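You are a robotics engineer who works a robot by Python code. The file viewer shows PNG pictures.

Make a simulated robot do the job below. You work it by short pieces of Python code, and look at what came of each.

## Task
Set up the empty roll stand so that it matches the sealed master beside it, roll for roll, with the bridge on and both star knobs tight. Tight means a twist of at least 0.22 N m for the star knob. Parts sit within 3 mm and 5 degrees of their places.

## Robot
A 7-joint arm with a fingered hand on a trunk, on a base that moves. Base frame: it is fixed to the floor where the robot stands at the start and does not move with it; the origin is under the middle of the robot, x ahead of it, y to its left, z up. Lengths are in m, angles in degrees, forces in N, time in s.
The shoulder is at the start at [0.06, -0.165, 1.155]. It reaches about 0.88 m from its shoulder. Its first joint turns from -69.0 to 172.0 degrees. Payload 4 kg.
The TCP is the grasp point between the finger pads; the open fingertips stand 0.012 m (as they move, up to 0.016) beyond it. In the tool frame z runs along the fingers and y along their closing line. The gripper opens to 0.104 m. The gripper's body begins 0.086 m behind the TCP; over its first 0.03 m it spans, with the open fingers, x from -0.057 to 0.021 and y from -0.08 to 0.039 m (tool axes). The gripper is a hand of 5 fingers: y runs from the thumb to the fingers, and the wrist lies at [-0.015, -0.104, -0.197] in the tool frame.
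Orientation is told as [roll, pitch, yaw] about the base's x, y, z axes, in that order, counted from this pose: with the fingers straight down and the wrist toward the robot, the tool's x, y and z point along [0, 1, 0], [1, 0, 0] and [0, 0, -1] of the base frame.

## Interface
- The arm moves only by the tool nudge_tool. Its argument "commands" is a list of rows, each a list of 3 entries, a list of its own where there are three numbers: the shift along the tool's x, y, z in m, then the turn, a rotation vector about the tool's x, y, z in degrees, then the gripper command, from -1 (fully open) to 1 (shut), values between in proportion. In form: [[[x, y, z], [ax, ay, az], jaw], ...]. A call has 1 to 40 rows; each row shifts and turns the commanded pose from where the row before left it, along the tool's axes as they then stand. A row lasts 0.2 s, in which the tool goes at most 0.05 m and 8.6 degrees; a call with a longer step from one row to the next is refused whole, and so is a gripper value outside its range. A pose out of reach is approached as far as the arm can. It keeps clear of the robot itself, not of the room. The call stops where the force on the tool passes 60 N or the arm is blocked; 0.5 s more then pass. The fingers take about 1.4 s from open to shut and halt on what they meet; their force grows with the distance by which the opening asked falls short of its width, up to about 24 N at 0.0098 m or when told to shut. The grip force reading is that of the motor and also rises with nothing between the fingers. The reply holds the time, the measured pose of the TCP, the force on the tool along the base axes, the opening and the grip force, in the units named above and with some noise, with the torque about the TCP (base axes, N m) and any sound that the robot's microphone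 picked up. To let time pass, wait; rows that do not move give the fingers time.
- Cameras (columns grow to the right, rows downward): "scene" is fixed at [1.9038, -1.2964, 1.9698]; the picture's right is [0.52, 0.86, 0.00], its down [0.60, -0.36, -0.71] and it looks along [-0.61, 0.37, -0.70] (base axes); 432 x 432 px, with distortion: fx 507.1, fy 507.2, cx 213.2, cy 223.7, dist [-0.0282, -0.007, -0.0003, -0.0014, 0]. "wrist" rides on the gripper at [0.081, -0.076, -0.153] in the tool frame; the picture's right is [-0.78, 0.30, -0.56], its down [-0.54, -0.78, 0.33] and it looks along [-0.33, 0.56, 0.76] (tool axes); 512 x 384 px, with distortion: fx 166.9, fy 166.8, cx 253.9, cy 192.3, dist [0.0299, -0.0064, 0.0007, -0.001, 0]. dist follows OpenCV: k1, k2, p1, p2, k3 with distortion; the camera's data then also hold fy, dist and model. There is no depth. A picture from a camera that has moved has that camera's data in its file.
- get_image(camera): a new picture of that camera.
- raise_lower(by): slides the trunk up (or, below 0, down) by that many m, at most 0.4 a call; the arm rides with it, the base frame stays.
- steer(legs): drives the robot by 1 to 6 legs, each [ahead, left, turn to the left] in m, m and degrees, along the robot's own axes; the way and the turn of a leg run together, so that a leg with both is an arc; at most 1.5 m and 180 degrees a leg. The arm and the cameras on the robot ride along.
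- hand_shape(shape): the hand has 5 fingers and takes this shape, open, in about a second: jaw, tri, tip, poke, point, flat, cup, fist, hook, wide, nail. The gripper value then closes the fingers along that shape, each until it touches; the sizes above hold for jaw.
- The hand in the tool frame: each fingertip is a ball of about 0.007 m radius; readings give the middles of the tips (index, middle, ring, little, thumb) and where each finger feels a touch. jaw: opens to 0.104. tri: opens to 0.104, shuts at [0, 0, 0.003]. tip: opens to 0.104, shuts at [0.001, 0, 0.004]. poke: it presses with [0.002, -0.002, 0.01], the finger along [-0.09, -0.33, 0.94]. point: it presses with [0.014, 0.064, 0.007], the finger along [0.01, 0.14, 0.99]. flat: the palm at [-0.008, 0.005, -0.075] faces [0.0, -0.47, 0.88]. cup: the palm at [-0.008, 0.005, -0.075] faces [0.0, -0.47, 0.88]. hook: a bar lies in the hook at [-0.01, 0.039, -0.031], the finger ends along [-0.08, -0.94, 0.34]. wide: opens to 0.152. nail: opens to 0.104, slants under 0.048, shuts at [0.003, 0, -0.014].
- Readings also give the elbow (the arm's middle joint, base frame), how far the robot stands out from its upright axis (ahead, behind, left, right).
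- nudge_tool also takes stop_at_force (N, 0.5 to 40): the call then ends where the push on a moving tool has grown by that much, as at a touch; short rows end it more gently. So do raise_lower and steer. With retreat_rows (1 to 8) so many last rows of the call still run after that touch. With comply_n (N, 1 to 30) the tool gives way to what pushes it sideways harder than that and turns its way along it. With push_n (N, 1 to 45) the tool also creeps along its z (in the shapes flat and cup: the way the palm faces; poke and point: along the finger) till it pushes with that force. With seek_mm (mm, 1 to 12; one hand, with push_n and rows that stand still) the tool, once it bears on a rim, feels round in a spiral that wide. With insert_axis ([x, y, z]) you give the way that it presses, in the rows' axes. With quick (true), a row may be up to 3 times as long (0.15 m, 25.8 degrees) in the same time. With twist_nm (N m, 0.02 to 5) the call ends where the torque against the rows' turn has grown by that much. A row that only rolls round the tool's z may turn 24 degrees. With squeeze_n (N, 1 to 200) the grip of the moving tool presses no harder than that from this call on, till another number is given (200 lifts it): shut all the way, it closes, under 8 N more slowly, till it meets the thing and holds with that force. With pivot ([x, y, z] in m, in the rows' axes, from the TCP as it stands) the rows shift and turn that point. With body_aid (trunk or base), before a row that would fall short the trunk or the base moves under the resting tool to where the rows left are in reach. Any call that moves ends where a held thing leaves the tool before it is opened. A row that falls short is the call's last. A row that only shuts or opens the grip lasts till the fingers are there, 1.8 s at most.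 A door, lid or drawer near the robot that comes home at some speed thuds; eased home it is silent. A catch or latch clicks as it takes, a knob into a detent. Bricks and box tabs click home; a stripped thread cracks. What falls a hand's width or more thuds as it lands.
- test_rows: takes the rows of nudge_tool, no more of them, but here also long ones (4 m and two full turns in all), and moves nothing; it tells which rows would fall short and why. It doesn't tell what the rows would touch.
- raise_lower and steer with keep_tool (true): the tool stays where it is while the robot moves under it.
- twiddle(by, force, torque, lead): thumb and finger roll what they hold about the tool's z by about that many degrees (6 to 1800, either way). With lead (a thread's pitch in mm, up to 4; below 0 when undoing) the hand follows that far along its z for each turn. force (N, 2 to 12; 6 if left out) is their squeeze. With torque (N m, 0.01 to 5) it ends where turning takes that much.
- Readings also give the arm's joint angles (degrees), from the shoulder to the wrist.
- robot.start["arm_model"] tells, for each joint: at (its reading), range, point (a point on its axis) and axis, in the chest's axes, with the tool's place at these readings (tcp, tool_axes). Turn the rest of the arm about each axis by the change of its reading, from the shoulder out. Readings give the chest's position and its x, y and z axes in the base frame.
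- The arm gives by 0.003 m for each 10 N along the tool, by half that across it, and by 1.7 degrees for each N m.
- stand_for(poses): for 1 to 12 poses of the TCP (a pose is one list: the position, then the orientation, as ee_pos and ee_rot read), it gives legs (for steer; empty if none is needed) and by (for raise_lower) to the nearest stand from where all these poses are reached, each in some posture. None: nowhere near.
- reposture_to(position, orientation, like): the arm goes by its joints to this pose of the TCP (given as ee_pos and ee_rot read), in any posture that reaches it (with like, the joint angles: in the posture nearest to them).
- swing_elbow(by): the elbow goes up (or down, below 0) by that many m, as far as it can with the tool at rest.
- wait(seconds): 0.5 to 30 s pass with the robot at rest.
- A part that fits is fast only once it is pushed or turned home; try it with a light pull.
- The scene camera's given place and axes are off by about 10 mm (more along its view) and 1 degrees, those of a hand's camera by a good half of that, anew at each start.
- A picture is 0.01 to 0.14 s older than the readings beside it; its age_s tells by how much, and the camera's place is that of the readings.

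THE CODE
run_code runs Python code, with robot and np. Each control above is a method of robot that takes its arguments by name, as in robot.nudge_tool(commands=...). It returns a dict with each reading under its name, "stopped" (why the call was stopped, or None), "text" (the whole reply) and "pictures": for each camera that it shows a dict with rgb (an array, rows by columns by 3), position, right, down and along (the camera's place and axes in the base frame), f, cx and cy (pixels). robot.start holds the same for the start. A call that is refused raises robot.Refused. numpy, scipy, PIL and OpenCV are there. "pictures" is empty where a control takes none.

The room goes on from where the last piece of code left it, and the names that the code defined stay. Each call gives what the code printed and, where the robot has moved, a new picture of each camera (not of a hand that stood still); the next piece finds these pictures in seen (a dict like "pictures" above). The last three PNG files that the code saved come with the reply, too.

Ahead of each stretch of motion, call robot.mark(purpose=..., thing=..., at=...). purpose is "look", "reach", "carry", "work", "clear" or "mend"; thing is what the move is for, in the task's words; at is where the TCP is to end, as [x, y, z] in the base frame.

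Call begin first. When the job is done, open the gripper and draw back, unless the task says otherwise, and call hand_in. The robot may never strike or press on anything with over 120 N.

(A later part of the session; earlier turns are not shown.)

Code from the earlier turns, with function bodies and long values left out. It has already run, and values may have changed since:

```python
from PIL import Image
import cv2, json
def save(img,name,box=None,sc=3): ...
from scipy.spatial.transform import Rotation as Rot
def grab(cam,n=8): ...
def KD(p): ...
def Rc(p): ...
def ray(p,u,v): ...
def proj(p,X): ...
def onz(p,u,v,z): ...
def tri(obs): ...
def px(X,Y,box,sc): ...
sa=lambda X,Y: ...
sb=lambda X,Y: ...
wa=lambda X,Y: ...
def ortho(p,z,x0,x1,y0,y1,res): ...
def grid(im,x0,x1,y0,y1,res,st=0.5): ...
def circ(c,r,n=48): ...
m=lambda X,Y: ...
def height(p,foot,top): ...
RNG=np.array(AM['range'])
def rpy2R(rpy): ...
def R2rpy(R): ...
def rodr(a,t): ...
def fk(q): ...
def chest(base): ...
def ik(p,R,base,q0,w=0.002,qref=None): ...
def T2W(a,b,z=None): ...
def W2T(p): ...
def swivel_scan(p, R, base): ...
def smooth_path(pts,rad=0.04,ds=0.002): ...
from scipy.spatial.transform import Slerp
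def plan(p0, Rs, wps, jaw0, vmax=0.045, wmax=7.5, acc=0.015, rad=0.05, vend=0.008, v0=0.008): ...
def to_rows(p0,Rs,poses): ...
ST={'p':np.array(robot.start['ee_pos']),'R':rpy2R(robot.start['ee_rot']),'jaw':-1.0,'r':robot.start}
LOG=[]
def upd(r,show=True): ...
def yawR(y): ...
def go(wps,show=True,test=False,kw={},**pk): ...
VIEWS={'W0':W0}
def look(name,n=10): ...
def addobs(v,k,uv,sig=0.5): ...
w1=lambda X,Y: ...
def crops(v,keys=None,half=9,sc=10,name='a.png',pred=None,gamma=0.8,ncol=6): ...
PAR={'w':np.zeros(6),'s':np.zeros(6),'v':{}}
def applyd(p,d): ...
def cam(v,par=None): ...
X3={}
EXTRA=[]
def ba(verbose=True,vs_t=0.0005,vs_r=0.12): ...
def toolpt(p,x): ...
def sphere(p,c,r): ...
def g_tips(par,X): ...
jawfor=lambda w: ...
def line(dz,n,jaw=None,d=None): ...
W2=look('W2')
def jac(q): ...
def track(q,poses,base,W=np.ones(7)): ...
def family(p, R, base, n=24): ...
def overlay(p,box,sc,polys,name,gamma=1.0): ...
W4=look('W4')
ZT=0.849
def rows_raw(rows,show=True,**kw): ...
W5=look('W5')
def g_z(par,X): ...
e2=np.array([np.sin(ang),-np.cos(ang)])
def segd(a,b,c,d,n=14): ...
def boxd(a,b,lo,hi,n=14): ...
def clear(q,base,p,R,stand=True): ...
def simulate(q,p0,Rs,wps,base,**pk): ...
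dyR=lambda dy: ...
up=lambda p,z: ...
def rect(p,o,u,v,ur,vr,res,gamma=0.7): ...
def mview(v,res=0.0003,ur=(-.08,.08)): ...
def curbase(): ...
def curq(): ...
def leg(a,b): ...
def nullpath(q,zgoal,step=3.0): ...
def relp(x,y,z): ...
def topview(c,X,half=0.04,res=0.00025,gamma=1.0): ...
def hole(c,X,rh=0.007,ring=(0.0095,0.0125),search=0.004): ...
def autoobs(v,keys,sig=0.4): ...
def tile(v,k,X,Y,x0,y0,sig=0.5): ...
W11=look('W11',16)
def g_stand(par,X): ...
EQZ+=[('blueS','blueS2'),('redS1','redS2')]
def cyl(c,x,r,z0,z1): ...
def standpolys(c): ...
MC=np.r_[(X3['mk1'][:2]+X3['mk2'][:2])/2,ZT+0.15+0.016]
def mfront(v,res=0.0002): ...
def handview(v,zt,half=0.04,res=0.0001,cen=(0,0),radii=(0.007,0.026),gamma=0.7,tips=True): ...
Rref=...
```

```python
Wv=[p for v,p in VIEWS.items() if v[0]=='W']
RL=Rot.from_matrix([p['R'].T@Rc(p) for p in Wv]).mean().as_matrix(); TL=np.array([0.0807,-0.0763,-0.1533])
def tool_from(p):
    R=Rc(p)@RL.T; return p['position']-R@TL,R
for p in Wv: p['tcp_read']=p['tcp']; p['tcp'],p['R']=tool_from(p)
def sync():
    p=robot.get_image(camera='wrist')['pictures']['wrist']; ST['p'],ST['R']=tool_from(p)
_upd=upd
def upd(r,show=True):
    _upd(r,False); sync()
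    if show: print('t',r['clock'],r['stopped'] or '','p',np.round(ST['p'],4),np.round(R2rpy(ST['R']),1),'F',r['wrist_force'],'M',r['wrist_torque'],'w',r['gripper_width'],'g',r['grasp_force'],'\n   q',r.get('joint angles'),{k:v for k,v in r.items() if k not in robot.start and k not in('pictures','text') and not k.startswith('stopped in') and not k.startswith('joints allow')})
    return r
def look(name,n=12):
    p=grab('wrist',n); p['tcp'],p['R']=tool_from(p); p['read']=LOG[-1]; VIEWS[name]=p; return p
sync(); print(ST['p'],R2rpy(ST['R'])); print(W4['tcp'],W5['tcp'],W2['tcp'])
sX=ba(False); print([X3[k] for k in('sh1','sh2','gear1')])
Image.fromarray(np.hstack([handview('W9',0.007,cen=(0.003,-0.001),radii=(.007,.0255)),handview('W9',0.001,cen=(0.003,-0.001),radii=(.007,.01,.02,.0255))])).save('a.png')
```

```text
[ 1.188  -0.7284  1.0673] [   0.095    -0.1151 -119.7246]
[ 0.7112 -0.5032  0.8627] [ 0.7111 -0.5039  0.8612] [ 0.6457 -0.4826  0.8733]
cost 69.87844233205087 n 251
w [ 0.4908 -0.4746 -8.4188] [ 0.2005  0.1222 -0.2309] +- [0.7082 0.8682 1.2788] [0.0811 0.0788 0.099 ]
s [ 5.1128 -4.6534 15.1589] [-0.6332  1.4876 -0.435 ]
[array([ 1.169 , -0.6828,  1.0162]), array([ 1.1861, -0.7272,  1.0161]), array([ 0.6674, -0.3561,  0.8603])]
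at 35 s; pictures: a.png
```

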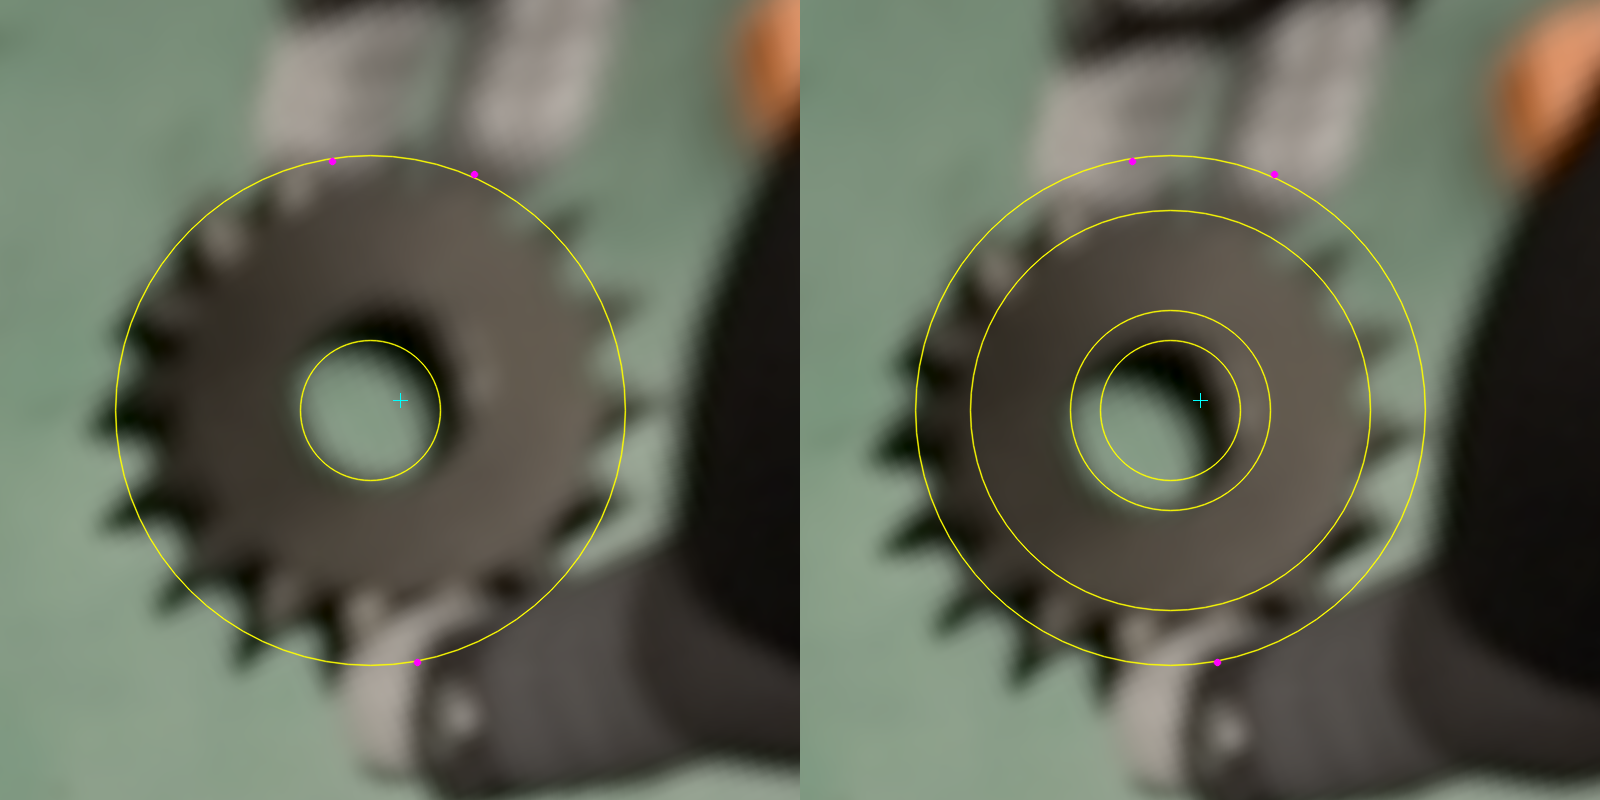

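```python
ZT=0.850
EXTRA.remove(g_z)
def g_z(par,X): return [(X['gear1'][2]-0.8618)/0.0005,(X['corner'][2]-0.850)/0.002]
EXTRA.append(g_z); sX=ba(False); print([X3[k] for k in('sh1','sh2','post1','post2','gear1')])
def lens(v,zt,half=0.012):
    im=handview(v,zt,half,0.0001,radii=(),tips=False,gamma=1.0).astype(float); w=np.clip((im[...,1]-im[...,0]-4)/12,0,1)
    U,V=np.meshgrid(half-np.arange(im.shape[1])*1e-4,half-np.arange(im.shape[0])*1e-4); w[(abs(U)<.0009)&(abs(V)<.0009)]=w[(abs(U)<.0012)&(abs(V)<.0012)].mean()
    return np.array([(w*U).sum(),(w*V).sum()])/w.sum()
off=lens('W9',0.0055); print(off,lens('W10',0.0055),lens('W6',0.0055))
def target(sh,off,z,dy=40): return up(X3[sh],z)-dyR(dy)@np.array([off[0],off[1],0])
robot.mark(purpose='carry',thing='gear',at=[float(a) for a in target('sh2',off,0.953)])
r=go([(target('sh2',off,1.05),dyR(40),None),(target('sh2',off,1.036),None,None)],rad=0.01)
print(target('sh2',off,1.036)-ST['p'])
r=go([(target('sh2',off,1.028),dyR(40),None),(target('sh2',off,0.953),None,None)],kw=dict(stop_at_force=3),vmax=0.01,rad=0.004)
W12=look('W12'); overlay(cam('W12'),(170,150,330,330),6,standpolys(cam('W12')),'a.png',0.7)
S=grab('scene',6); save(S['rgb'],'b.png',(190,170,330,310),7)
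```

```text
cost 72.41475513673521 n 251
w [ 0.8195 -0.9233 -9.4435] [ 0.1869  0.1328 -0.2306] +- [0.702  0.8581 1.2334] [0.0811 0.0788 0.0991]
s [ 5.2635 -4.9069 13.9075] [-0.6148  1.4853 -0.4215]
[array([ 1.1692, -0.6828,  1.0172]), array([ 1.1862, -0.7272,  1.0172]), array([ 1.1484, -0.6283,  1.0245]), array([ 1.2071, -0.7817,  1.0245]), array([ 0.6673, -0.3559,  0.8616])]
[ 0.0041 -0.0017] [ 0.004  -0.0017] [ 0.0045 -0.0018]
t 35.9  p [ 1.1814 -0.7264  1.0351] [   0.1    0.4 -119.7] F [0.3, 0.2, -1.0] M [-0.01, 0.02, 0.02] w 0.0398 g 14.0 
   q [37.3, 36.9, -8.8, 89.5, 10.6, -98.2, 46.9] {'touch': [[0.0063, 0.0246, 0.0043], [-0.0066, 0.0229, 0.004], None, None, [-0.0005, -0.027, 0.0036]]}
[ 0.0005 -0.0002  0.0009]
t 39.8  p [ 1.1812 -0.7272  0.9561] [  -0.1   -0.1 -119.2] F [3.1, -0.7, 0.4] M [-0.01, 0.02, 0.0] w 0.0398 g 13.8 
   q [29.8, 34.8, -9.0, 85.5, 7.7, -87.5, 49.6] {'touch': [[0.0073, 0.0241, 0.0043], [-0.0064, 0.0226, 0.0037], None, None, [-0.0003, -0.0264, 0.0027]]}
at 40 s; pictures: scene, wrist, a.png, b.png
```

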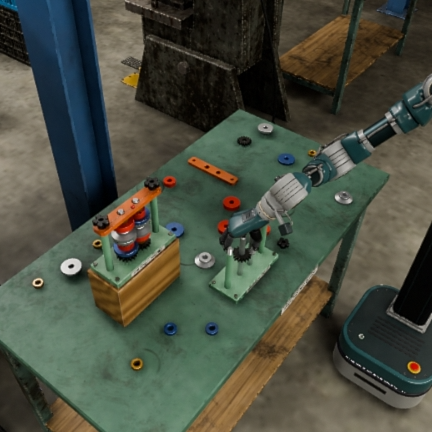

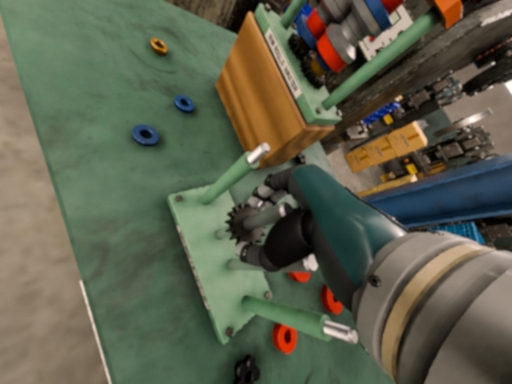

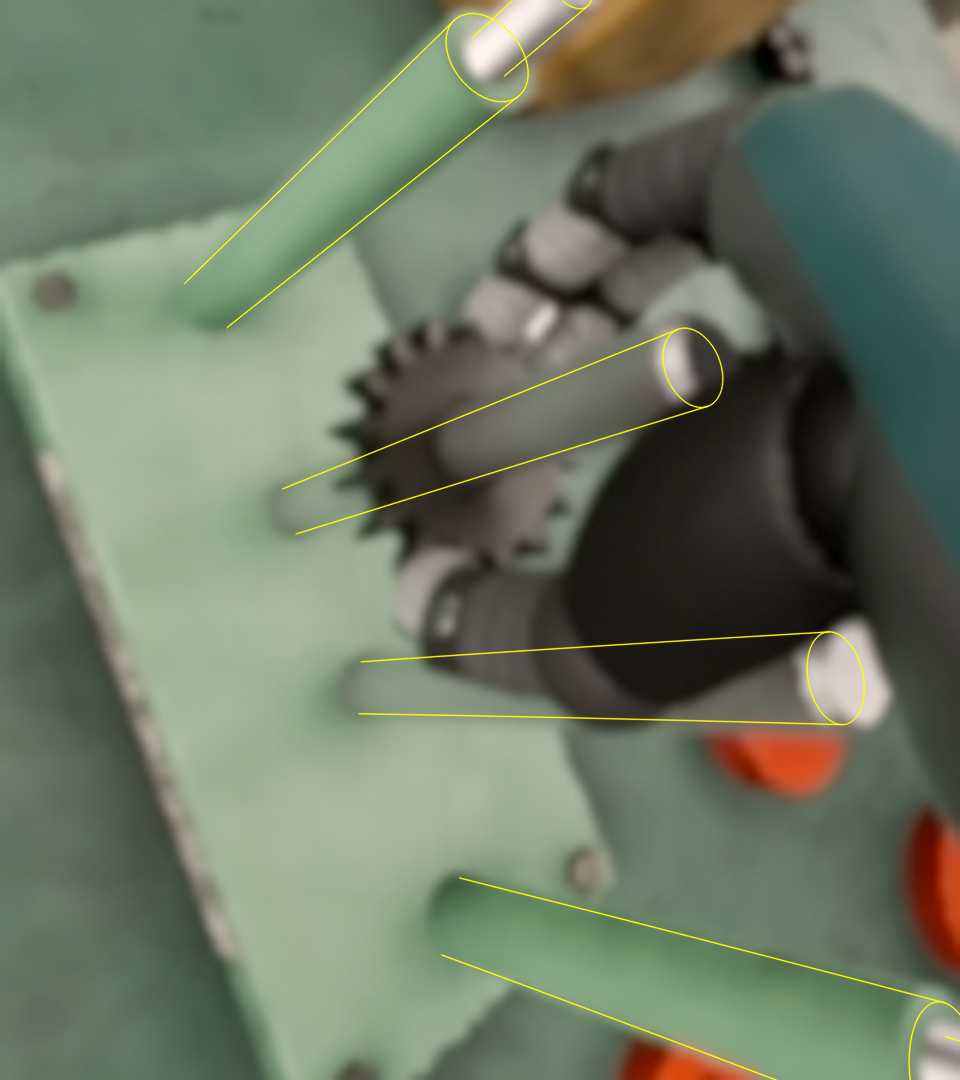

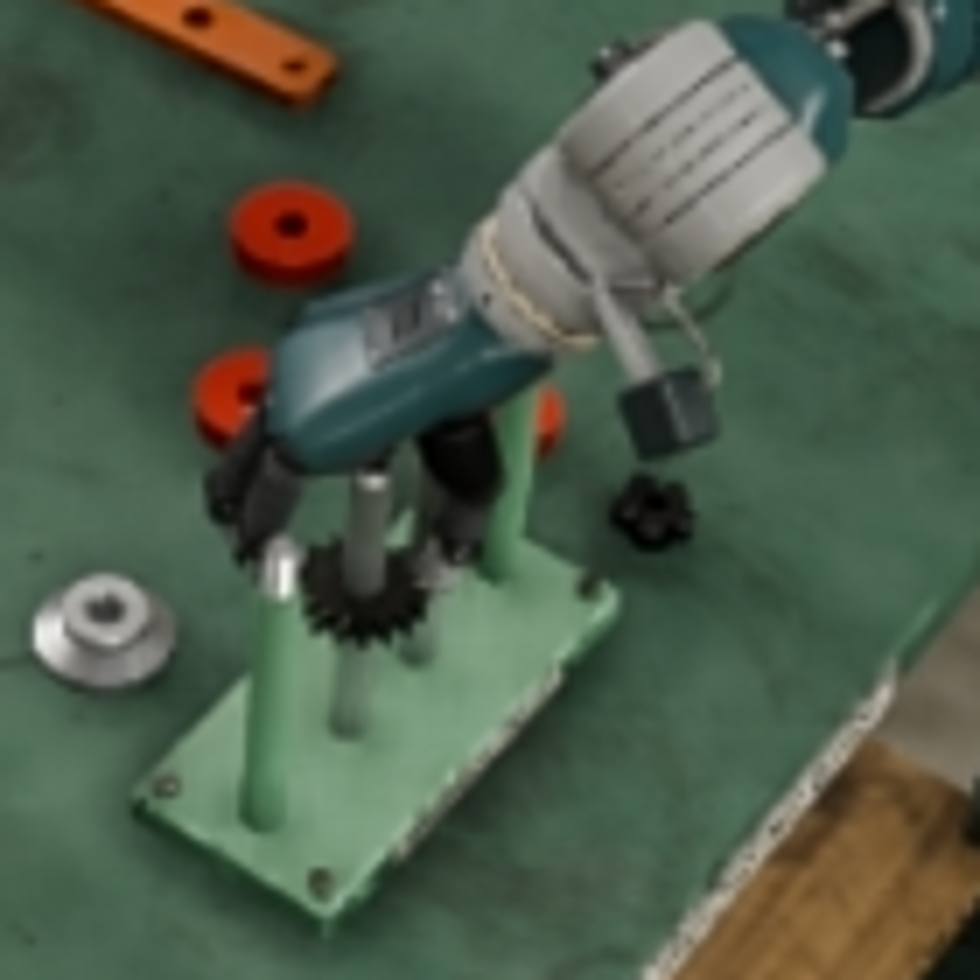

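```python
def plan(p0,Rs,wps,jaw0,vmax=0.045,wmax=7.5,acc=0.014,rad=0.05,vend=0.006,v0=0.008,alat=0.012,slow=None):
    pts=[p0]+[w[0] for w in wps]; X,idx=smooth_path(pts,rad)
    keys=[(0,Rs)]+[(idx[i+1],w[1]) for i,w in enumerate(wps) if w[1] is not None]
    if keys[-1][0]!=len(X)-1: keys.append((len(X)-1,keys[-1][1]))
    L=np.r_[0,np.cumsum(np.linalg.norm(np.diff(X,axis=0),axis=1)+1e-7)]
    sl=Slerp([L[k[0]] for k in keys],Rot.from_matrix([k[1] for k in keys])); RR=sl(L)
    jk=[(0,jaw0)]+[(L[idx[i+1]],w[2]) for i,w in enumerate(wps) if w[2] is not None]
    da=np.degrees((RR[:-1].inv()*RR[1:]).magnitude())
    dS=np.maximum(np.diff(L),da*vmax/wmax); Sx=np.r_[0,np.cumsum(dS)]
    sf=np.linspace(0,Sx[-1],500); lf=np.interp(sf,Sx,L); ds=sf[1]
    at=lambda l:np.stack([np.interp(l,L,X[:,k]) for k in range(3)],-1)
    h=0.008; kap=np.linalg.norm(at(lf+h)+at(lf-h)-2*at(lf),axis=1)/h**2; kap[(lf<h)|(lf>L[-1]-h)]=0
    v=np.minimum(vmax,np.maximum(0.008,np.sqrt(alat/(kap+1e-6))))
    if slow is not None: v=np.minimum(v,[slow(a) for a in at(lf)])
    v[0]=min(v[0],v0); v[-1]=min(v[-1],vend)
    for i in range(1,len(v)): v[i]=min(v[i],np.sqrt(v[i-1]**2+2*acc*ds))
    for i in range(len(v)-2,-1,-1): v[i]=min(v[i],np.sqrt(v[i+1]**2+2*acc*ds))
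    T=np.r_[0,np.cumsum(ds/((v[1:]+v[:-1])/2))]; n=max(1,int(np.ceil(T[-1])))
    ll=np.clip(np.interp(np.interp(np.linspace(0,T[-1],n+1)[1:],T,sf),Sx,L),0,L[-1])
    return [(at(l),sl(l).as_matrix(),float(np.interp(l,[j[0] for j in jk],[j[1] for j in jk]))) for l in ll]
def go(wps,show=True,test=False,kw={},pre=[],post=[],**pk):
    j0=pre[-1][2] if pre else ST['jaw']
    poses=plan(ST['p'],ST['R'],wps,j0,**pk); rows=pre+to_rows(ST['p'],ST['R'],poses)+post
    if test:
        b=curbase(); qs=track(curq(),poses,b); Q=np.array(qs); mg=np.minimum(Q-RNG[:,0],RNG[:,1]-Q).min(0)
        cl=[clear(a,b,x[0],x[1]) for a,x in zip(qs,poses)]; i=int(np.argmin([a[0] for a in cl]))
        print(len(rows),robot.test_rows(commands=rows)['text'].split('\n')[0],'| q',np.round(qs[-1]),'margin %d j%d'%(mg.min(),mg.argmin()+1),'clear',cl[i],'row',i,poses[i][0],'end',cl[-1]); return poses
    r=robot.nudge_tool(commands=rows,**kw); ST['jaw']=rows[-1][2]; ST['cmd']=poses[-1]
    return upd(r,show)
grip=lambda j:[[[0,0,0],[0,0,0],float(j)]]
x=X3['gear1']; p=ST['p']
wp=[(up(p,1.072),dyR(40),jawfor(0.064)),(up(T2W(0.40,0.55),1.07),dyR(30),None),(up(x,0.95),dyR(10),jawfor(0.074)),(up(x,0.892),None,None)]
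pp=go(wp,pre=grip(jawfor(0.064)),test=True,rad=[0.035,0.1,0.05])
for a in pp: print(np.round(W2T(a[0]),3),round(a[0][2],3),end=' | ')
```

```text
24 every row is in reach | q [-26.  33.  77.  77.  26. -65.  11.] margin 9 j6 clear (np.float64(0.008), 'h3-sh1') row 0 [ 1.1812 -0.7272  0.9707] end (np.float64(0.414), 'h10-post1')
[0.496 0.7  ] 0.971 | [0.496 0.7  ] 0.999 | [0.496 0.7  ] 1.034 | [0.493 0.697] 1.056 | [0.487 0.686] 1.068 | [0.474 0.667] 1.072 | [0.454 0.635] 1.071 | [0.431 0.598] 1.07 | [0.407 0.561] 1.066 | [0.382 0.525] 1.059 | [0.358 0.489] 1.05 | [0.334 0.453] 1.039 | [0.31  0.418] 1.028 | [0.286 0.382] 1.017 | [0.262 0.347] 1.005 | [0.238 0.312] 0.994 | [0.214 0.276] 0.983 | [0.19  0.241] 0.972 | [0.167 0.208] 0.961 | [0.153 0.187] 0.948 | [0.145 0.176] 0.928 | [0.143 0.173] 0.905 | [0.143 0.173] 0.892 |
at 40 s; pictures: scene, wrist
```

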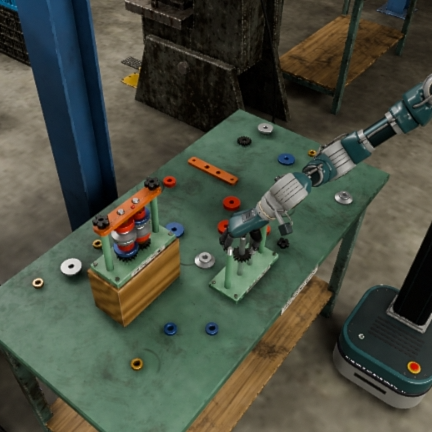

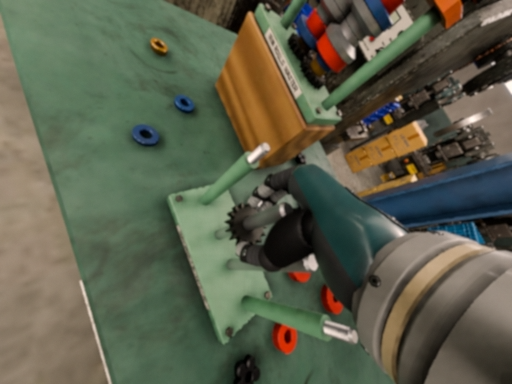

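```python
def release(thing,w,**kw):
    robot.mark(purpose='clear',thing=thing,at=[float(a) for a in ST['p']])
    r=rows_raw(grip(jawfor(w)),**kw)
    ex=[l for l in r['text'].split('\n') if 'sound' in l or 'heard' in l or 'thud' in l]
    if ex: print(ex)
    return r
def reach(thing,x): robot.mark(purpose='reach',thing=thing,at=[float(a) for a in x])
r=release('gear',0.064); W13=look('W13',4)
if r.get('touch') is None or all(t is None for t in r['touch']):
    reach('gear',up(x,0.863)); p=ST['p']; wp[0]=(up(p,1.072),dyR(40),jawfor(0.064))
    r=go(wp,rad=[0.035,0.1,0.05])
    W14=look('W14'); S=grab('scene',6)
    a=overlay(cam('W13'),(180,170,300,290),5,[],None,0.7); b=overlay(cam(S),(205,215,280,290),8,[],None,0.6); c=cam('W14')
    print(hole(c,X3['gear1'])-X3['gear1'])
    Image.fromarray(np.hstack([a,b,overlay(c,(180,170,300,290),5,[circ(X3['gear1'],.0255),circ(X3['gear1'],.008)],None,0.7)])).save('a.png')
```

```text
t 41.3  p [ 1.1807 -0.7283  0.9548] [  -0.2   -0.1 -119.1] F [-0.2, -1.3, 0.0] M [0.01, 0.02, -0.05] w 0.0644 g 0.0 
   q [29.9, 34.8, -9.1, 85.4, 7.6, -87.5, 49.6] {'mean force': [1.12, -0.02, -0.29]}
t 47.1  p [ 0.6681 -0.3535  0.8919] [  -0.    -0.4 -149.6] F [-0.1, 0.0, 0.2] M [-0.02, 0.03, 0.01] w 0.0742 g 0.0 
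   q [-25.8, 31.7, 77.9, 79.7, 25.7, -66.2, 11.0] {}
[ 0.0004 -0.0001  0.    ]
at 47 s; pictures: scene, wrist, a.png
```

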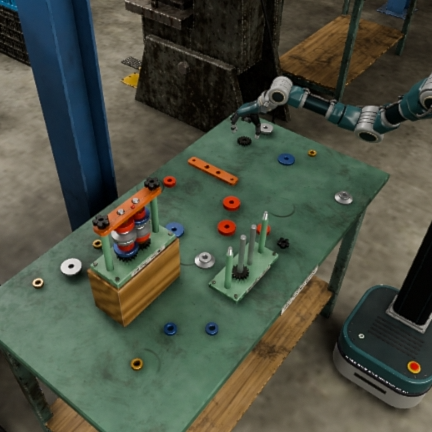

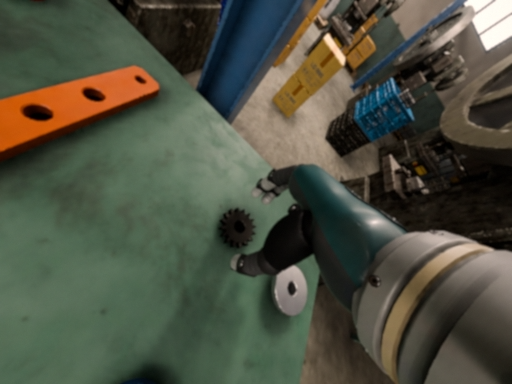

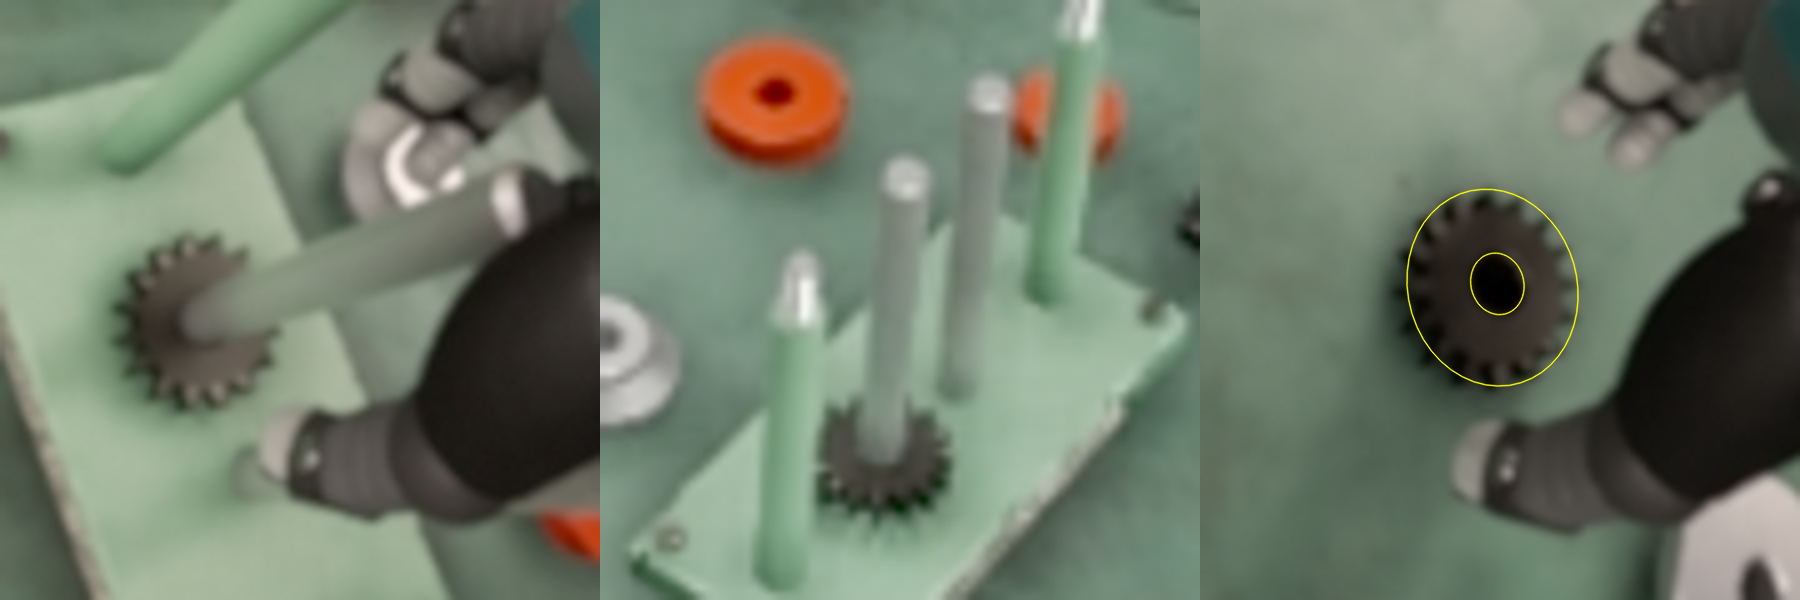

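```python
def grasp(thing,x,z,dy,sq=14,guard=2.5):
    reach(thing,up(x,z))
    r=go([(up(x,min(ST['p'][2]-0.004,z+0.016)),dyR(dy),None),(up(x,z),None,None)],kw=dict(stop_at_force=guard),vmax=0.01,rad=0.006)
    if r['stopped'] and ST['p'][2]>z+0.002: print('STOPPED HIGH'); return None
    return rows_raw(grip(1.0),squeeze_n=sq)
g=hole(cam('W14'),X3['gear1'])
r=grasp('gear',g,0.8622,10); W15=look('W15')
def teethview(c,X,ph,half=0.035,res=0.0001,n=16):
    im=topview(c,X,half,res,0.6)
    for i in range(n):
        a=np.radians(ph+360/n*i); f=lambda r_:(int((half+r_*np.cos(a))/res),int((half-r_*np.sin(a))/res)); cv2.line(im,f(.028),f(.033),(255,255,0),1,cv2.LINE_AA)
    return im
def teeth(c,X,rr=(0.0235,0.026),mask=None):
    a=np.radians(np.arange(0,360,1.)); out=[]
    P_=np.array([[X[0]+r_*np.cos(t),X[1]+r_*np.sin(t),X[2]] for r_ in np.linspace(*rr,4) for t in a]); uv=proj(c,P_).astype(np.float32)
    I=cv2.remap(c['f32'][...,1],uv[None,:,0],uv[None,:,1],cv2.INTER_CUBIC)[0].reshape(4,-1).mean(0)
    from scipy.ndimage import gaussian_filter1d as gf
    I=I-gf(I,15,mode='wrap'); w=np.ones(360) if mask is None else mask(np.degrees(a))
    F={n:np.sum(-I*w*np.exp(1j*n*a)) for n in range(12,21)}; n=max(F,key=lambda k:abs(F[k]))
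    return n,(np.degrees(np.angle(F[16]))/16)%22.5,[int(abs(v)) for v in F.values()]
GA=up(X3['sh2'],0.865+0.006)
t1=teeth(cam('W13'),GA); t2=teeth(cam('W14'),g-[0,0,.006]); print(t1,t2)
Image.fromarray(np.hstack([teethview(cam('W13'),GA,t1[1]),teethview(cam('W14'),g-[0,0,.006],t2[1])])).save('a.png')
```

```text
t 48.9  p [ 0.6682 -0.3558  0.862 ] [  -0.2    0.2 -150.1] F [0.6, 0.2, 0.3] M [-0.03, 0.03, 0.01] w 0.0742 g 0.0 
   q [-24.1, 31.3, 75.8, 75.5, 24.3, -62.4, 10.9] {}
t 50.6  p [ 0.6684 -0.3554  0.8618] [  -0.2    0.2 -150.1] F [0.4, 0.2, 0.2] M [0.02, 0.03, -0.01] w 0.0443 g 14.2 
   q [-24.1, 31.2, 75.9, 75.6, 24.3, -62.4, 10.9] {'mean force': [-0.09, -0.04, -0.15], 'touch': [[0.0077, 0.024, 0.0041], [-0.0078, 0.0247, 0.0042], None, None, [-0.0008, -0.0263, 0.0031]]}
(17, np.float64(9.67081151023597), [421, 769, 831, 658, 1196, 1371, 514, 477, 311]) (16, np.float64(13.001772161017557), [105, 248, 989, 556, 1586, 295, 699, 413, 126])
at 51 s; pictures: scene, wrist, a.png
```

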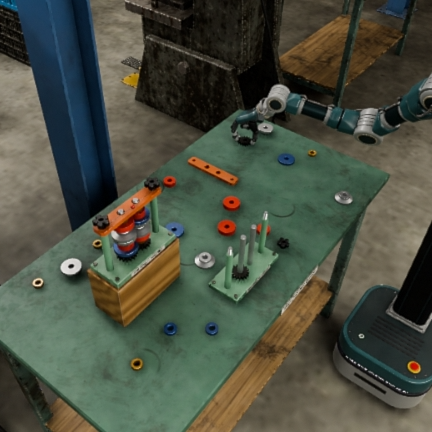

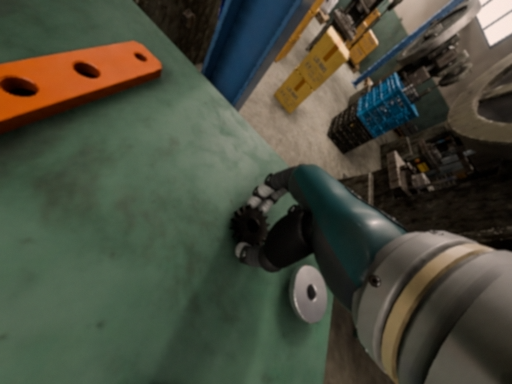

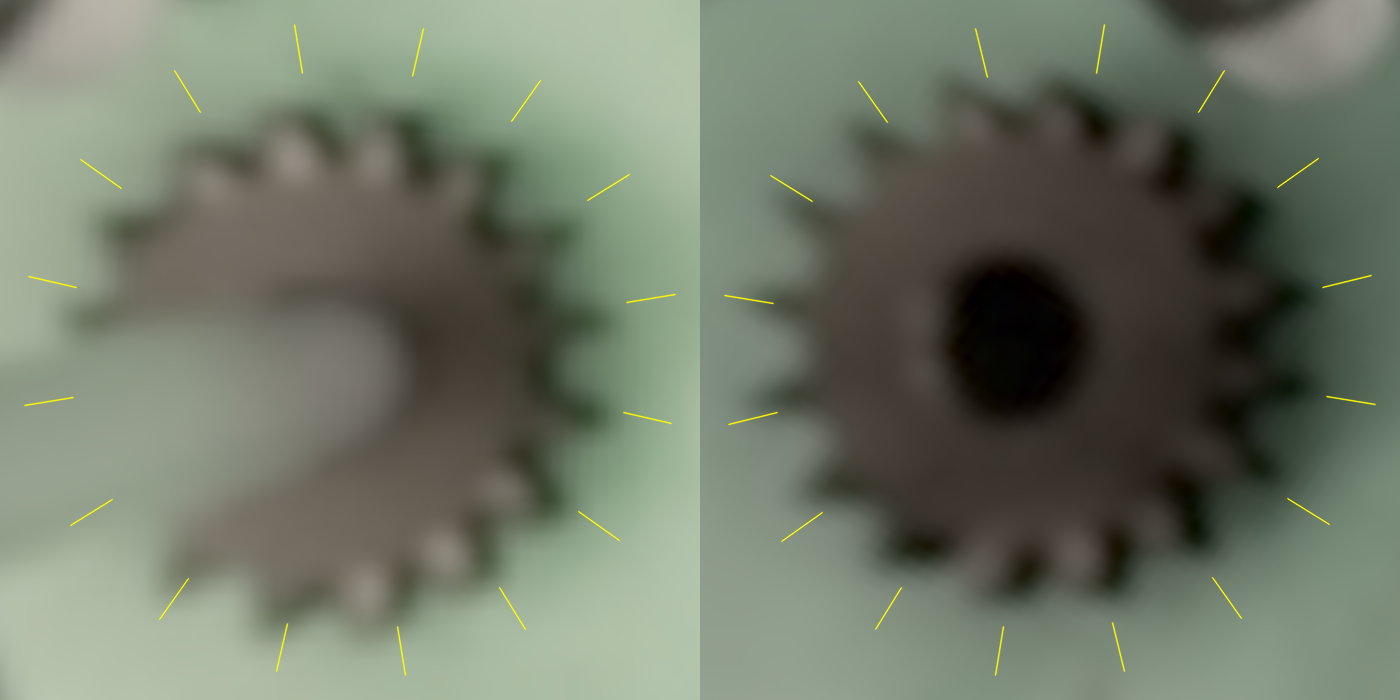

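```python
def offs(v,ztop_tool,**k):
    p=VIEWS[v]; X=hole(applyd(p,PAR['w']),toolpt(p,(0,0,ztop_tool)),**k); return (p['R'].T@(X-p['tcp']))[:2]
off=offs('W15',0.0); print(off,offs('W5',-0.0004))
def carry_mark(thing,x): robot.mark(purpose='carry',thing=thing,at=[float(a) for a in x])
p=ST['p']; t=target('sh1',off,1.036,38.5); carry_mark('gear',up(t,0.953))
wp=[(up(p,0.95),dyR(10),None),(up(T2W(0.42,0.555),1.07),dyR(32),None),(up(t,1.068),dyR(38.5),None),(t,None,None)]
r=go(wp,rad=[0.06,0.1,0.025]); W16=look('W16')
off=offs('W16',0.0); print(off,target('sh1',off,1.036,38.5)-ST['p'])
GB=toolpt(W16,(off[0],off[1],0.006)); t2=teeth(cam('W16'),GB); print(t2)
Image.fromarray(np.hstack([handview('W16',0.0,0.035,cen=off,radii=(.008,.0255)),teethview(cam('W16'),GB,19)])).save('a.png')
```

```text
[-0.0011  0.0001] [ 0.0038 -0.002 ]
t 55.8  p [ 1.1719 -0.68    1.0395] [   0.4   -0.1 -120.9] F [-0.1, 0.5, -1.1] M [0.02, 0.0, -0.06] w 0.0425 g 14.0 
   q [29.5, 40.1, -5.6, 101.3, 12.7, -103.1, 50.9] {'touch': [[0.0088, 0.0218, 0.0048], [-0.0073, 0.0247, 0.0034], None, None, [0.0, -0.0288, 0.0032]]}
[-0.0011 -0.0024] [-0.0029 -0.0054 -0.0035]
(16, np.float64(0.825223606630014), [1008, 51, 1071, 239, 2508, 1266, 2068, 717, 378])
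at 56 s; pictures: scene, wrist, a.png
```

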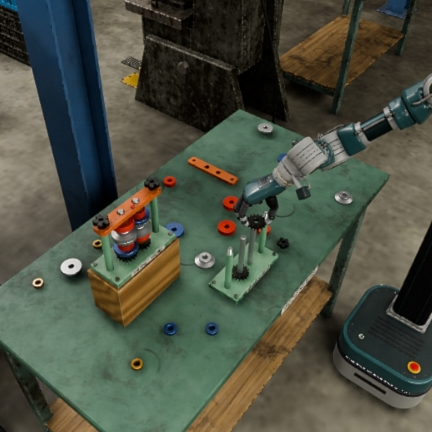

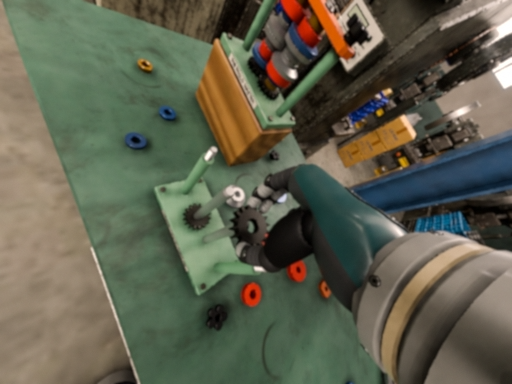

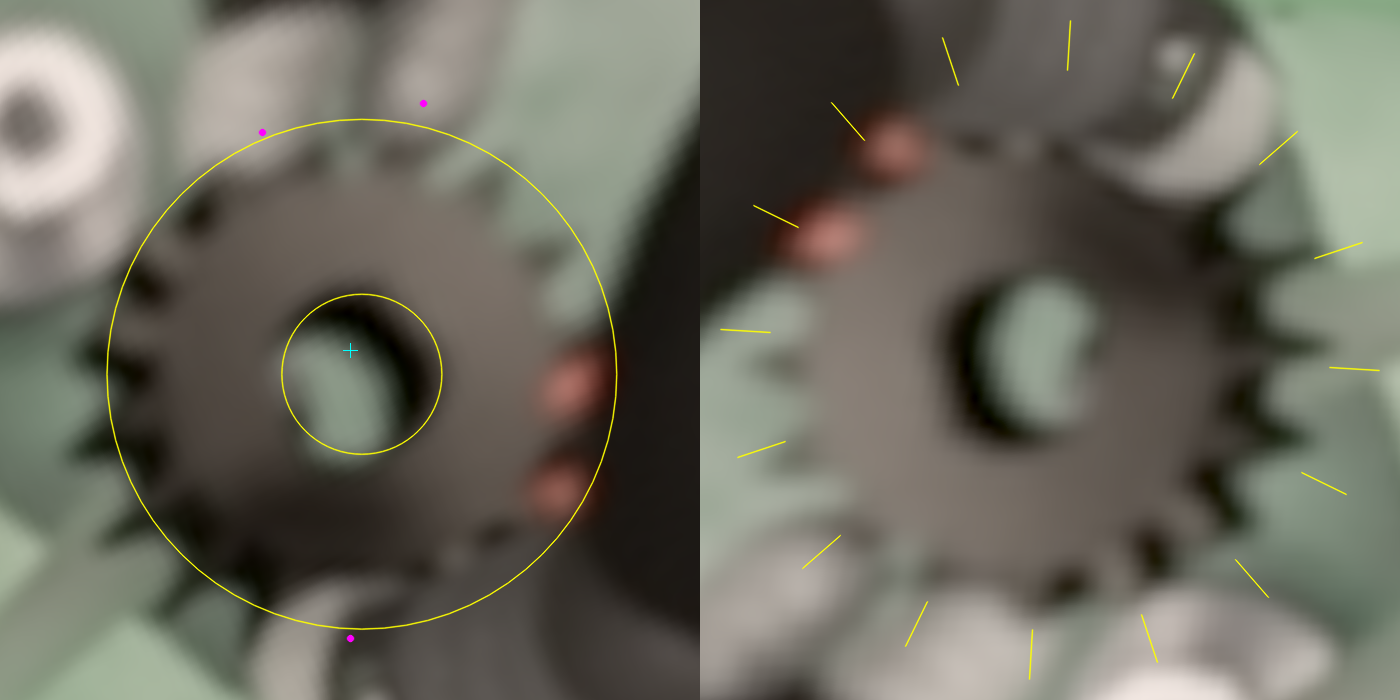

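```python
BIAS=np.array([0.0004,0.0,0])
def insert(thing,sh,off,dy,z=0.953,zent=1.030,guard=4):
    t=target(sh,off,z,dy)+BIAS; carry_mark(thing,t)
    r=go([(up(t,min(zent,ST['p'][2]-0.002)),dyR(dy),None),(t,None,None)],kw=dict(stop_at_force=guard),vmax=0.012,rad=0.003)
    print('   miss',np.round((ST['p']-t)*1e3,1)); return r
r=insert('gear','sh1',off,33.5,zent=1.033)
if not r['stopped']:
    r=release('gear',0.064); W17=look('W17',8); S=grab('scene',6)
    Image.fromarray(np.hstack([overlay(cam('W17'),(170,170,290,290),6,[],None,0.7),overlay(cam(S),(205,225,285,305),9,[],None,0.6)])).save('a.png')
```

```text
t 59.3 stopped in row 7: the force on the tool changed by as much as was asked; the commanded pose now lies on the row's line, as far along as the tool got p [ 1.1699 -0.6863  0.9737] [  -0.2    0.1 -126. ] F [3.5, 0.5, -2.5] M [-0.01, -0.03, 0.01] w 0.0412 g 13.8 
   q [25.1, 37.1, -6.9, 95.8, 7.1, -97.0, 56.4] {'touch': [[0.0079, 0.0222, 0.0033], [-0.0072, 0.0245, 0.004], None, None, [-0.0002, -0.0284, 0.0028]]}
   miss [ 0.7 -0.9 20.7]
at 59 s; pictures: scene, wrist
```

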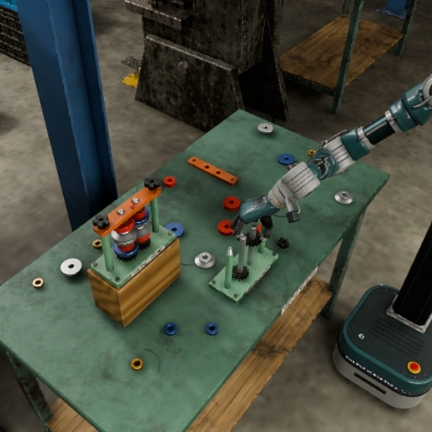

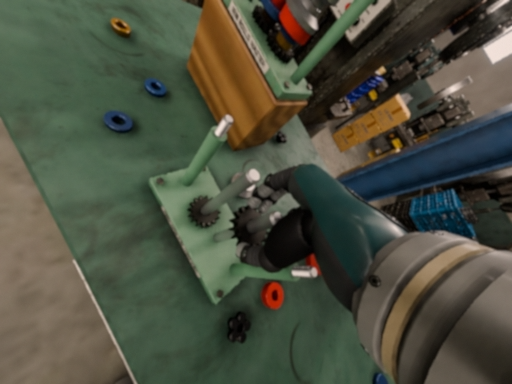

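```python
t=ST['p']+[0.0010,0.0001,0]; t[2]=0.955
r=go([(t,dyR(33.5),None)],kw=dict(stop_at_force=6),vmax=0.012)
if ST['p'][2]<0.965:
    r=release('gear',0.064); W17=look('W17',8); S=grab('scene',6)
    Image.fromarray(np.hstack([overlay(cam('W17'),(170,170,290,290),6,[],None,0.7),overlay(cam(S),(205,225,285,305),9,[],None,0.6)])).save('a.png')
```

```text
t 60.6  p [ 1.1696 -0.6862  0.9578] [  -0.     0.1 -126. ] F [2.4, 0.4, -0.5] M [-0.02, -0.03, -0.01] w 0.0413 g 14.3 
   q [23.7, 36.5, -7.0, 94.7, 6.4, -94.6, 57.0] {'touch': [[0.009, 0.0218, 0.0035], [-0.0081, 0.024, 0.0041], None, None, [0.0003, -0.0278, 0.0032]]}
t 62.4  p [ 1.1693 -0.686   0.9576] [  -0.1    0.1 -126. ] F [0.3, -0.1, 0.2] M [0.0, -0.02, -0.02] w 0.0639 g 0.1 
   q [23.7, 36.5, -7.1, 94.7, 6.3, -94.7, 57.1] {'mean force': [0.53, 0.18, -0.2]}
at 62 s; pictures: scene, wrist, a.png
```

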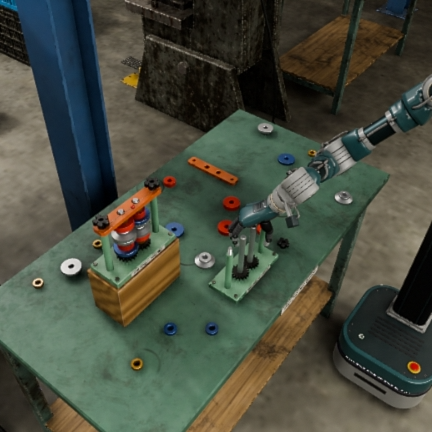

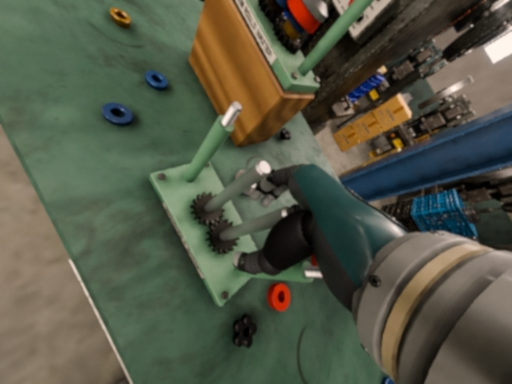

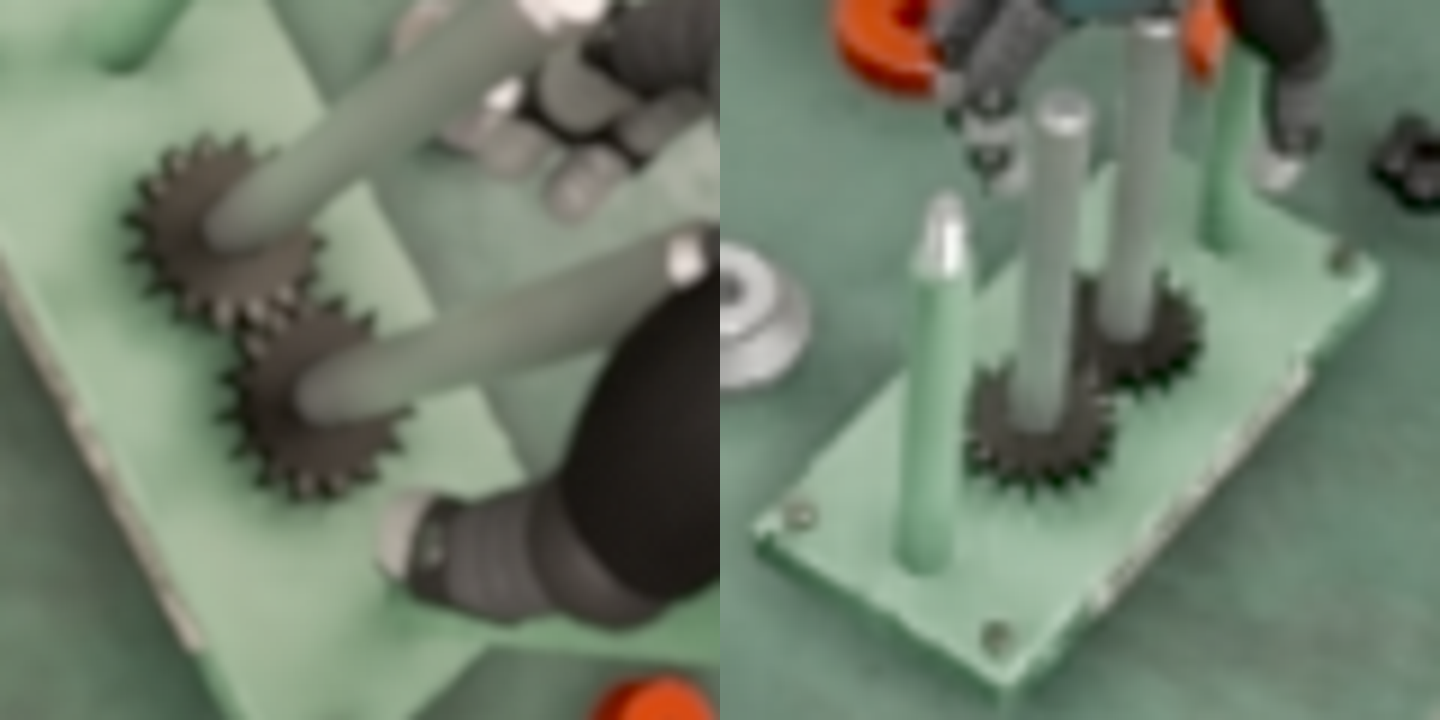

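```python
SC=(X3['sh1']+X3['sh2'])/2
def stackview(v,zs,rs,res=0.00015):
    c=cam(v); d=SC-c['position']; d[2]=0; d/=np.linalg.norm(d)
    uv=proj(c,[up(SC,zs[0]),up(SC,zs[-1])]).mean(0); h=48 if c['f']<400 else 26; sc_=7 if c['f']<400 else 13
    return overlay(c,(int(uv[0])-h,int(uv[1])-h,int(uv[0])+h,int(uv[1])+h),sc_,[circ(up(X3[k],z),r_) for k,z,r_ in zip(('sh2','sh1'),zs,rs)],None,0.7)
a=stackview('W17',(0.877,0.877),(.02,.02))
MC=np.r_[(X3['mk1'][:2]+X3['mk2'][:2])/2,ZT+0.15+0.015]
b=mview('W12',0.0002,(-.07,.07))[300:972]
Image.fromarray(np.hstack([a,b])).save('a.png')
```

```text
at 62 s; pictures: a.png
```

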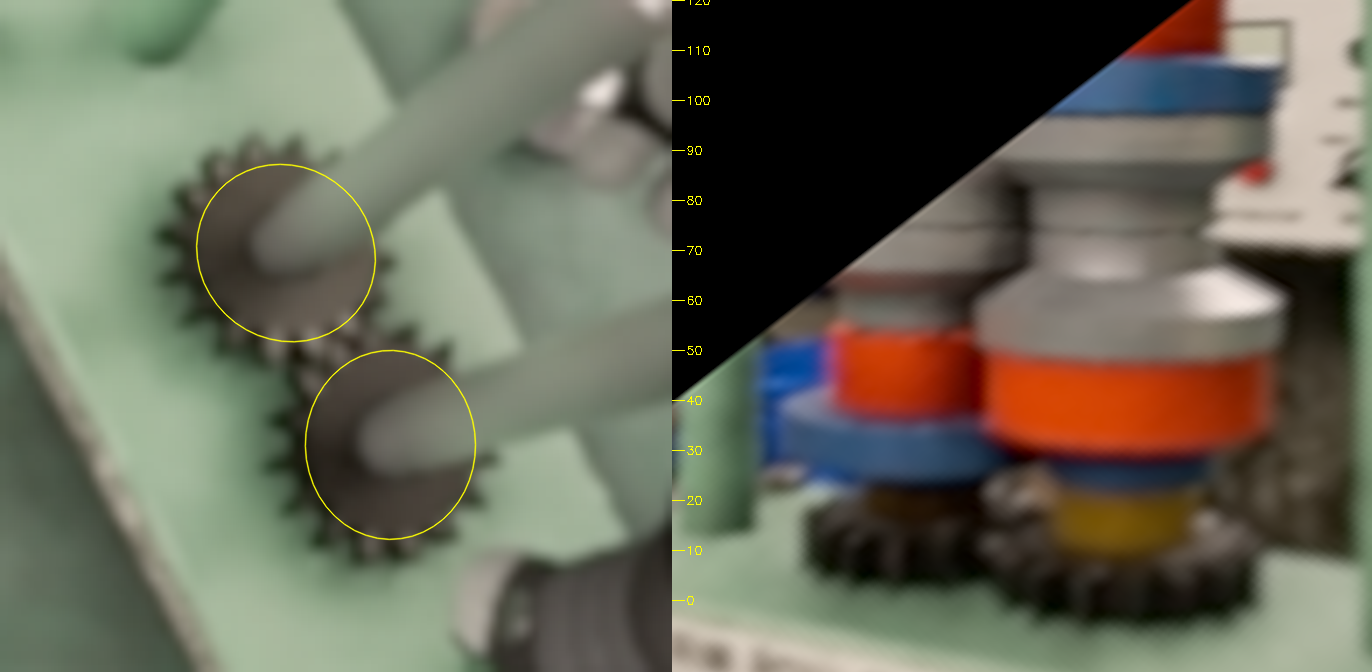

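```python
BIAS=np.array([0.001,-0.0004,0])
def blendR(Ra,Rb,f): return Ra@Rot.from_rotvec(f*Rot.from_matrix(Ra.T@Rb).as_rotvec()).as_matrix()
_go=go
def go(wps,**k):
    r=_go(wps,**k)
    if not k.get('test') and np.degrees(Rot.from_matrix(ST['cmd'][1].T@ST['R']).magnitude())<1.0: ST['R']=blendR(ST['cmd'][1],ST['R'],0.4)
    return r
_rr=rows_raw
def rows_raw(rows,**k):
    Rp=ST['R']; r=_rr(rows,**k)
    if all(np.allclose(x[1],0) for x in rows) and np.degrees(Rot.from_matrix(Rp.T@ST['R']).magnitude())<1.0: ST['R']=blendR(Rp,ST['R'],0.2)
    return r
NV=[20]
def nlook(n=8):
    NV[0]+=1; v='W%d'%NV[0]; look(v,n); return v
def partview(v,X,R_,half=0.045,res=0.00018):
    im=topview(cam(v),X,half,res,0.7)
    for r_ in R_: cv2.circle(im,(int(half/res*8),)*2,int(r_/res*8),(255,255,0),1,cv2.LINE_AA,3)
    return im
def outpath(k,dy,w,via,zc=1.072,zpre=0.892,zmid=0.95):
    x=X3[k]; p=ST['p']
    return [(up(p,zc),ST['R'],ST['jaw'])]+[(up(T2W(a,b),z),dyR(d),None) for a,b,z,d in via]+[(up(x,zmid),dyR(dy),jawfor(w)),(up(x,zpre),None,None)]
wp=outpath('brass1',20,0.048,[(0.41,0.56,1.065,30)],zmid=0.93)
pp=go(wp,test=True,rad=[0.035,0.1,0.05])
```

```text
22 every row is in reach | q [-47.  -7.  79. 120.  43. -62.   4.] margin 6 j6 clear (np.float64(0.01), 'h8-sh1') row 0 [ 1.1693 -0.686   0.9721] end (np.float64(0.436), 'h10-post1')
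at 62 s; pictures: scene, wrist
```

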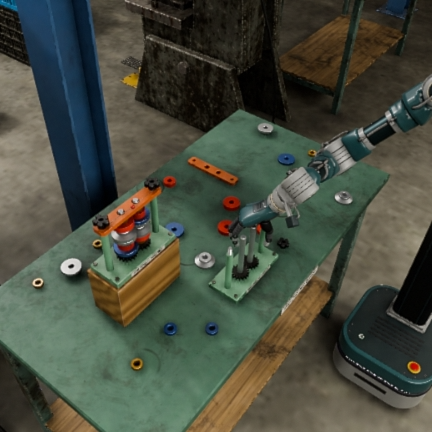

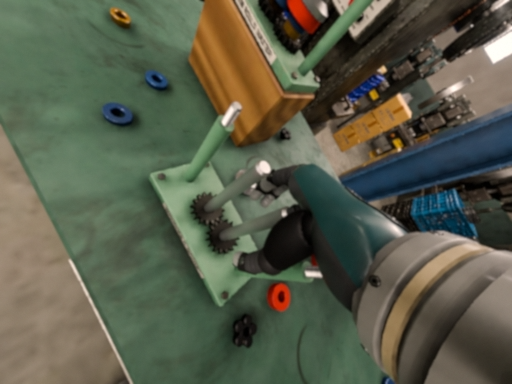

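```python
def pick(k,thing,dy,wp,R_,rad=[0.035,0.1,0.05],z=0.8618,sq=14,hk={},tol=0.005):
    reach(thing,up(X3[k],z))
    if wp:
        r=go(wp,rad=rad)
        if r['stopped'] or np.linalg.norm(ST['p']-wp[-1][0])>0.01: print('OFF PATH'); return None
    v=nlook(); g=hole(cam(v),X3[k],**hk); print(v,'found',np.round((g-X3[k])*1e3,1)); im=[partview(v,g,R_)]
    if np.linalg.norm(g-X3[k])>tol: Image.fromarray(im[0]).save('a.png'); return None
    r=grasp(thing,g,z,dy,sq); v=nlook()
    zt=ST['p'][2]-X3[k][2]; off=offs(v,zt,**hk); print(v,'off',np.round(off*1e3,1),'zt',round(zt,4))
    im.append(handview(v,zt,0.045,0.00018,cen=off,radii=R_)); Image.fromarray(np.hstack(im)).save('a.png')
    HELD.update(k=k,thing=thing,zt=zt,off=off,R=R_,hk=hk,dy=dy,zb=ST['p'][2]-ZT); return r
HELD={}
r=pick('brass1','brass spacer',20,wp,(.0075,.014))
```

```text
t 68.1  p [ 0.8529 -0.1844  0.8916] [   0.    -0.3 -140. ] F [-0.1, -1.0, 0.1] M [-0.01, 0.03, 0.0] w 0.0481 g 0.0 
   q [-61.6, -2.8, 67.9, 120.8, 42.2, -50.7, 19.4] {}
W21 found [0.5 1.5 0. ]
t 70.1 stopped in row 4: the force on the tool changed by as much as was asked; the commanded pose now lies on the row's line, as far along as the tool got p [ 0.854  -0.1862  0.8623] [   0.    -0.2 -139.9] F [0.4, 0.6, 1.7] M [0.04, -0.05, 0.02] w 0.0481 g 0.2 
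   q [-61.6, -1.8, 63.1, 117.2, 38.9, -45.9, 21.4] {'touch': [None, [-0.0136, 0.0295, 0.0125], None, None, [0.0041, -0.0362, 0.0126]]}
t 70.9  p [ 0.8549 -0.1856  0.8624] [   0.2   -0.1 -139.8] F [0.5, 1.2, 3.7] M [0.02, -0.1, 0.0] w 0.0328 g 0.1 
   q [-61.7, -1.9, 63.1, 117.4, 38.9, -46.0, 21.4] {'mean force': [0.46, 0.74, 2.15], 'touch': [None, None, None, None, [0.0044, -0.0304, 0.0121]]}
W22 off [ 0.1 -0.8] zt 0.0018
at 71 s; pictures: scene, wrist, a.png
```

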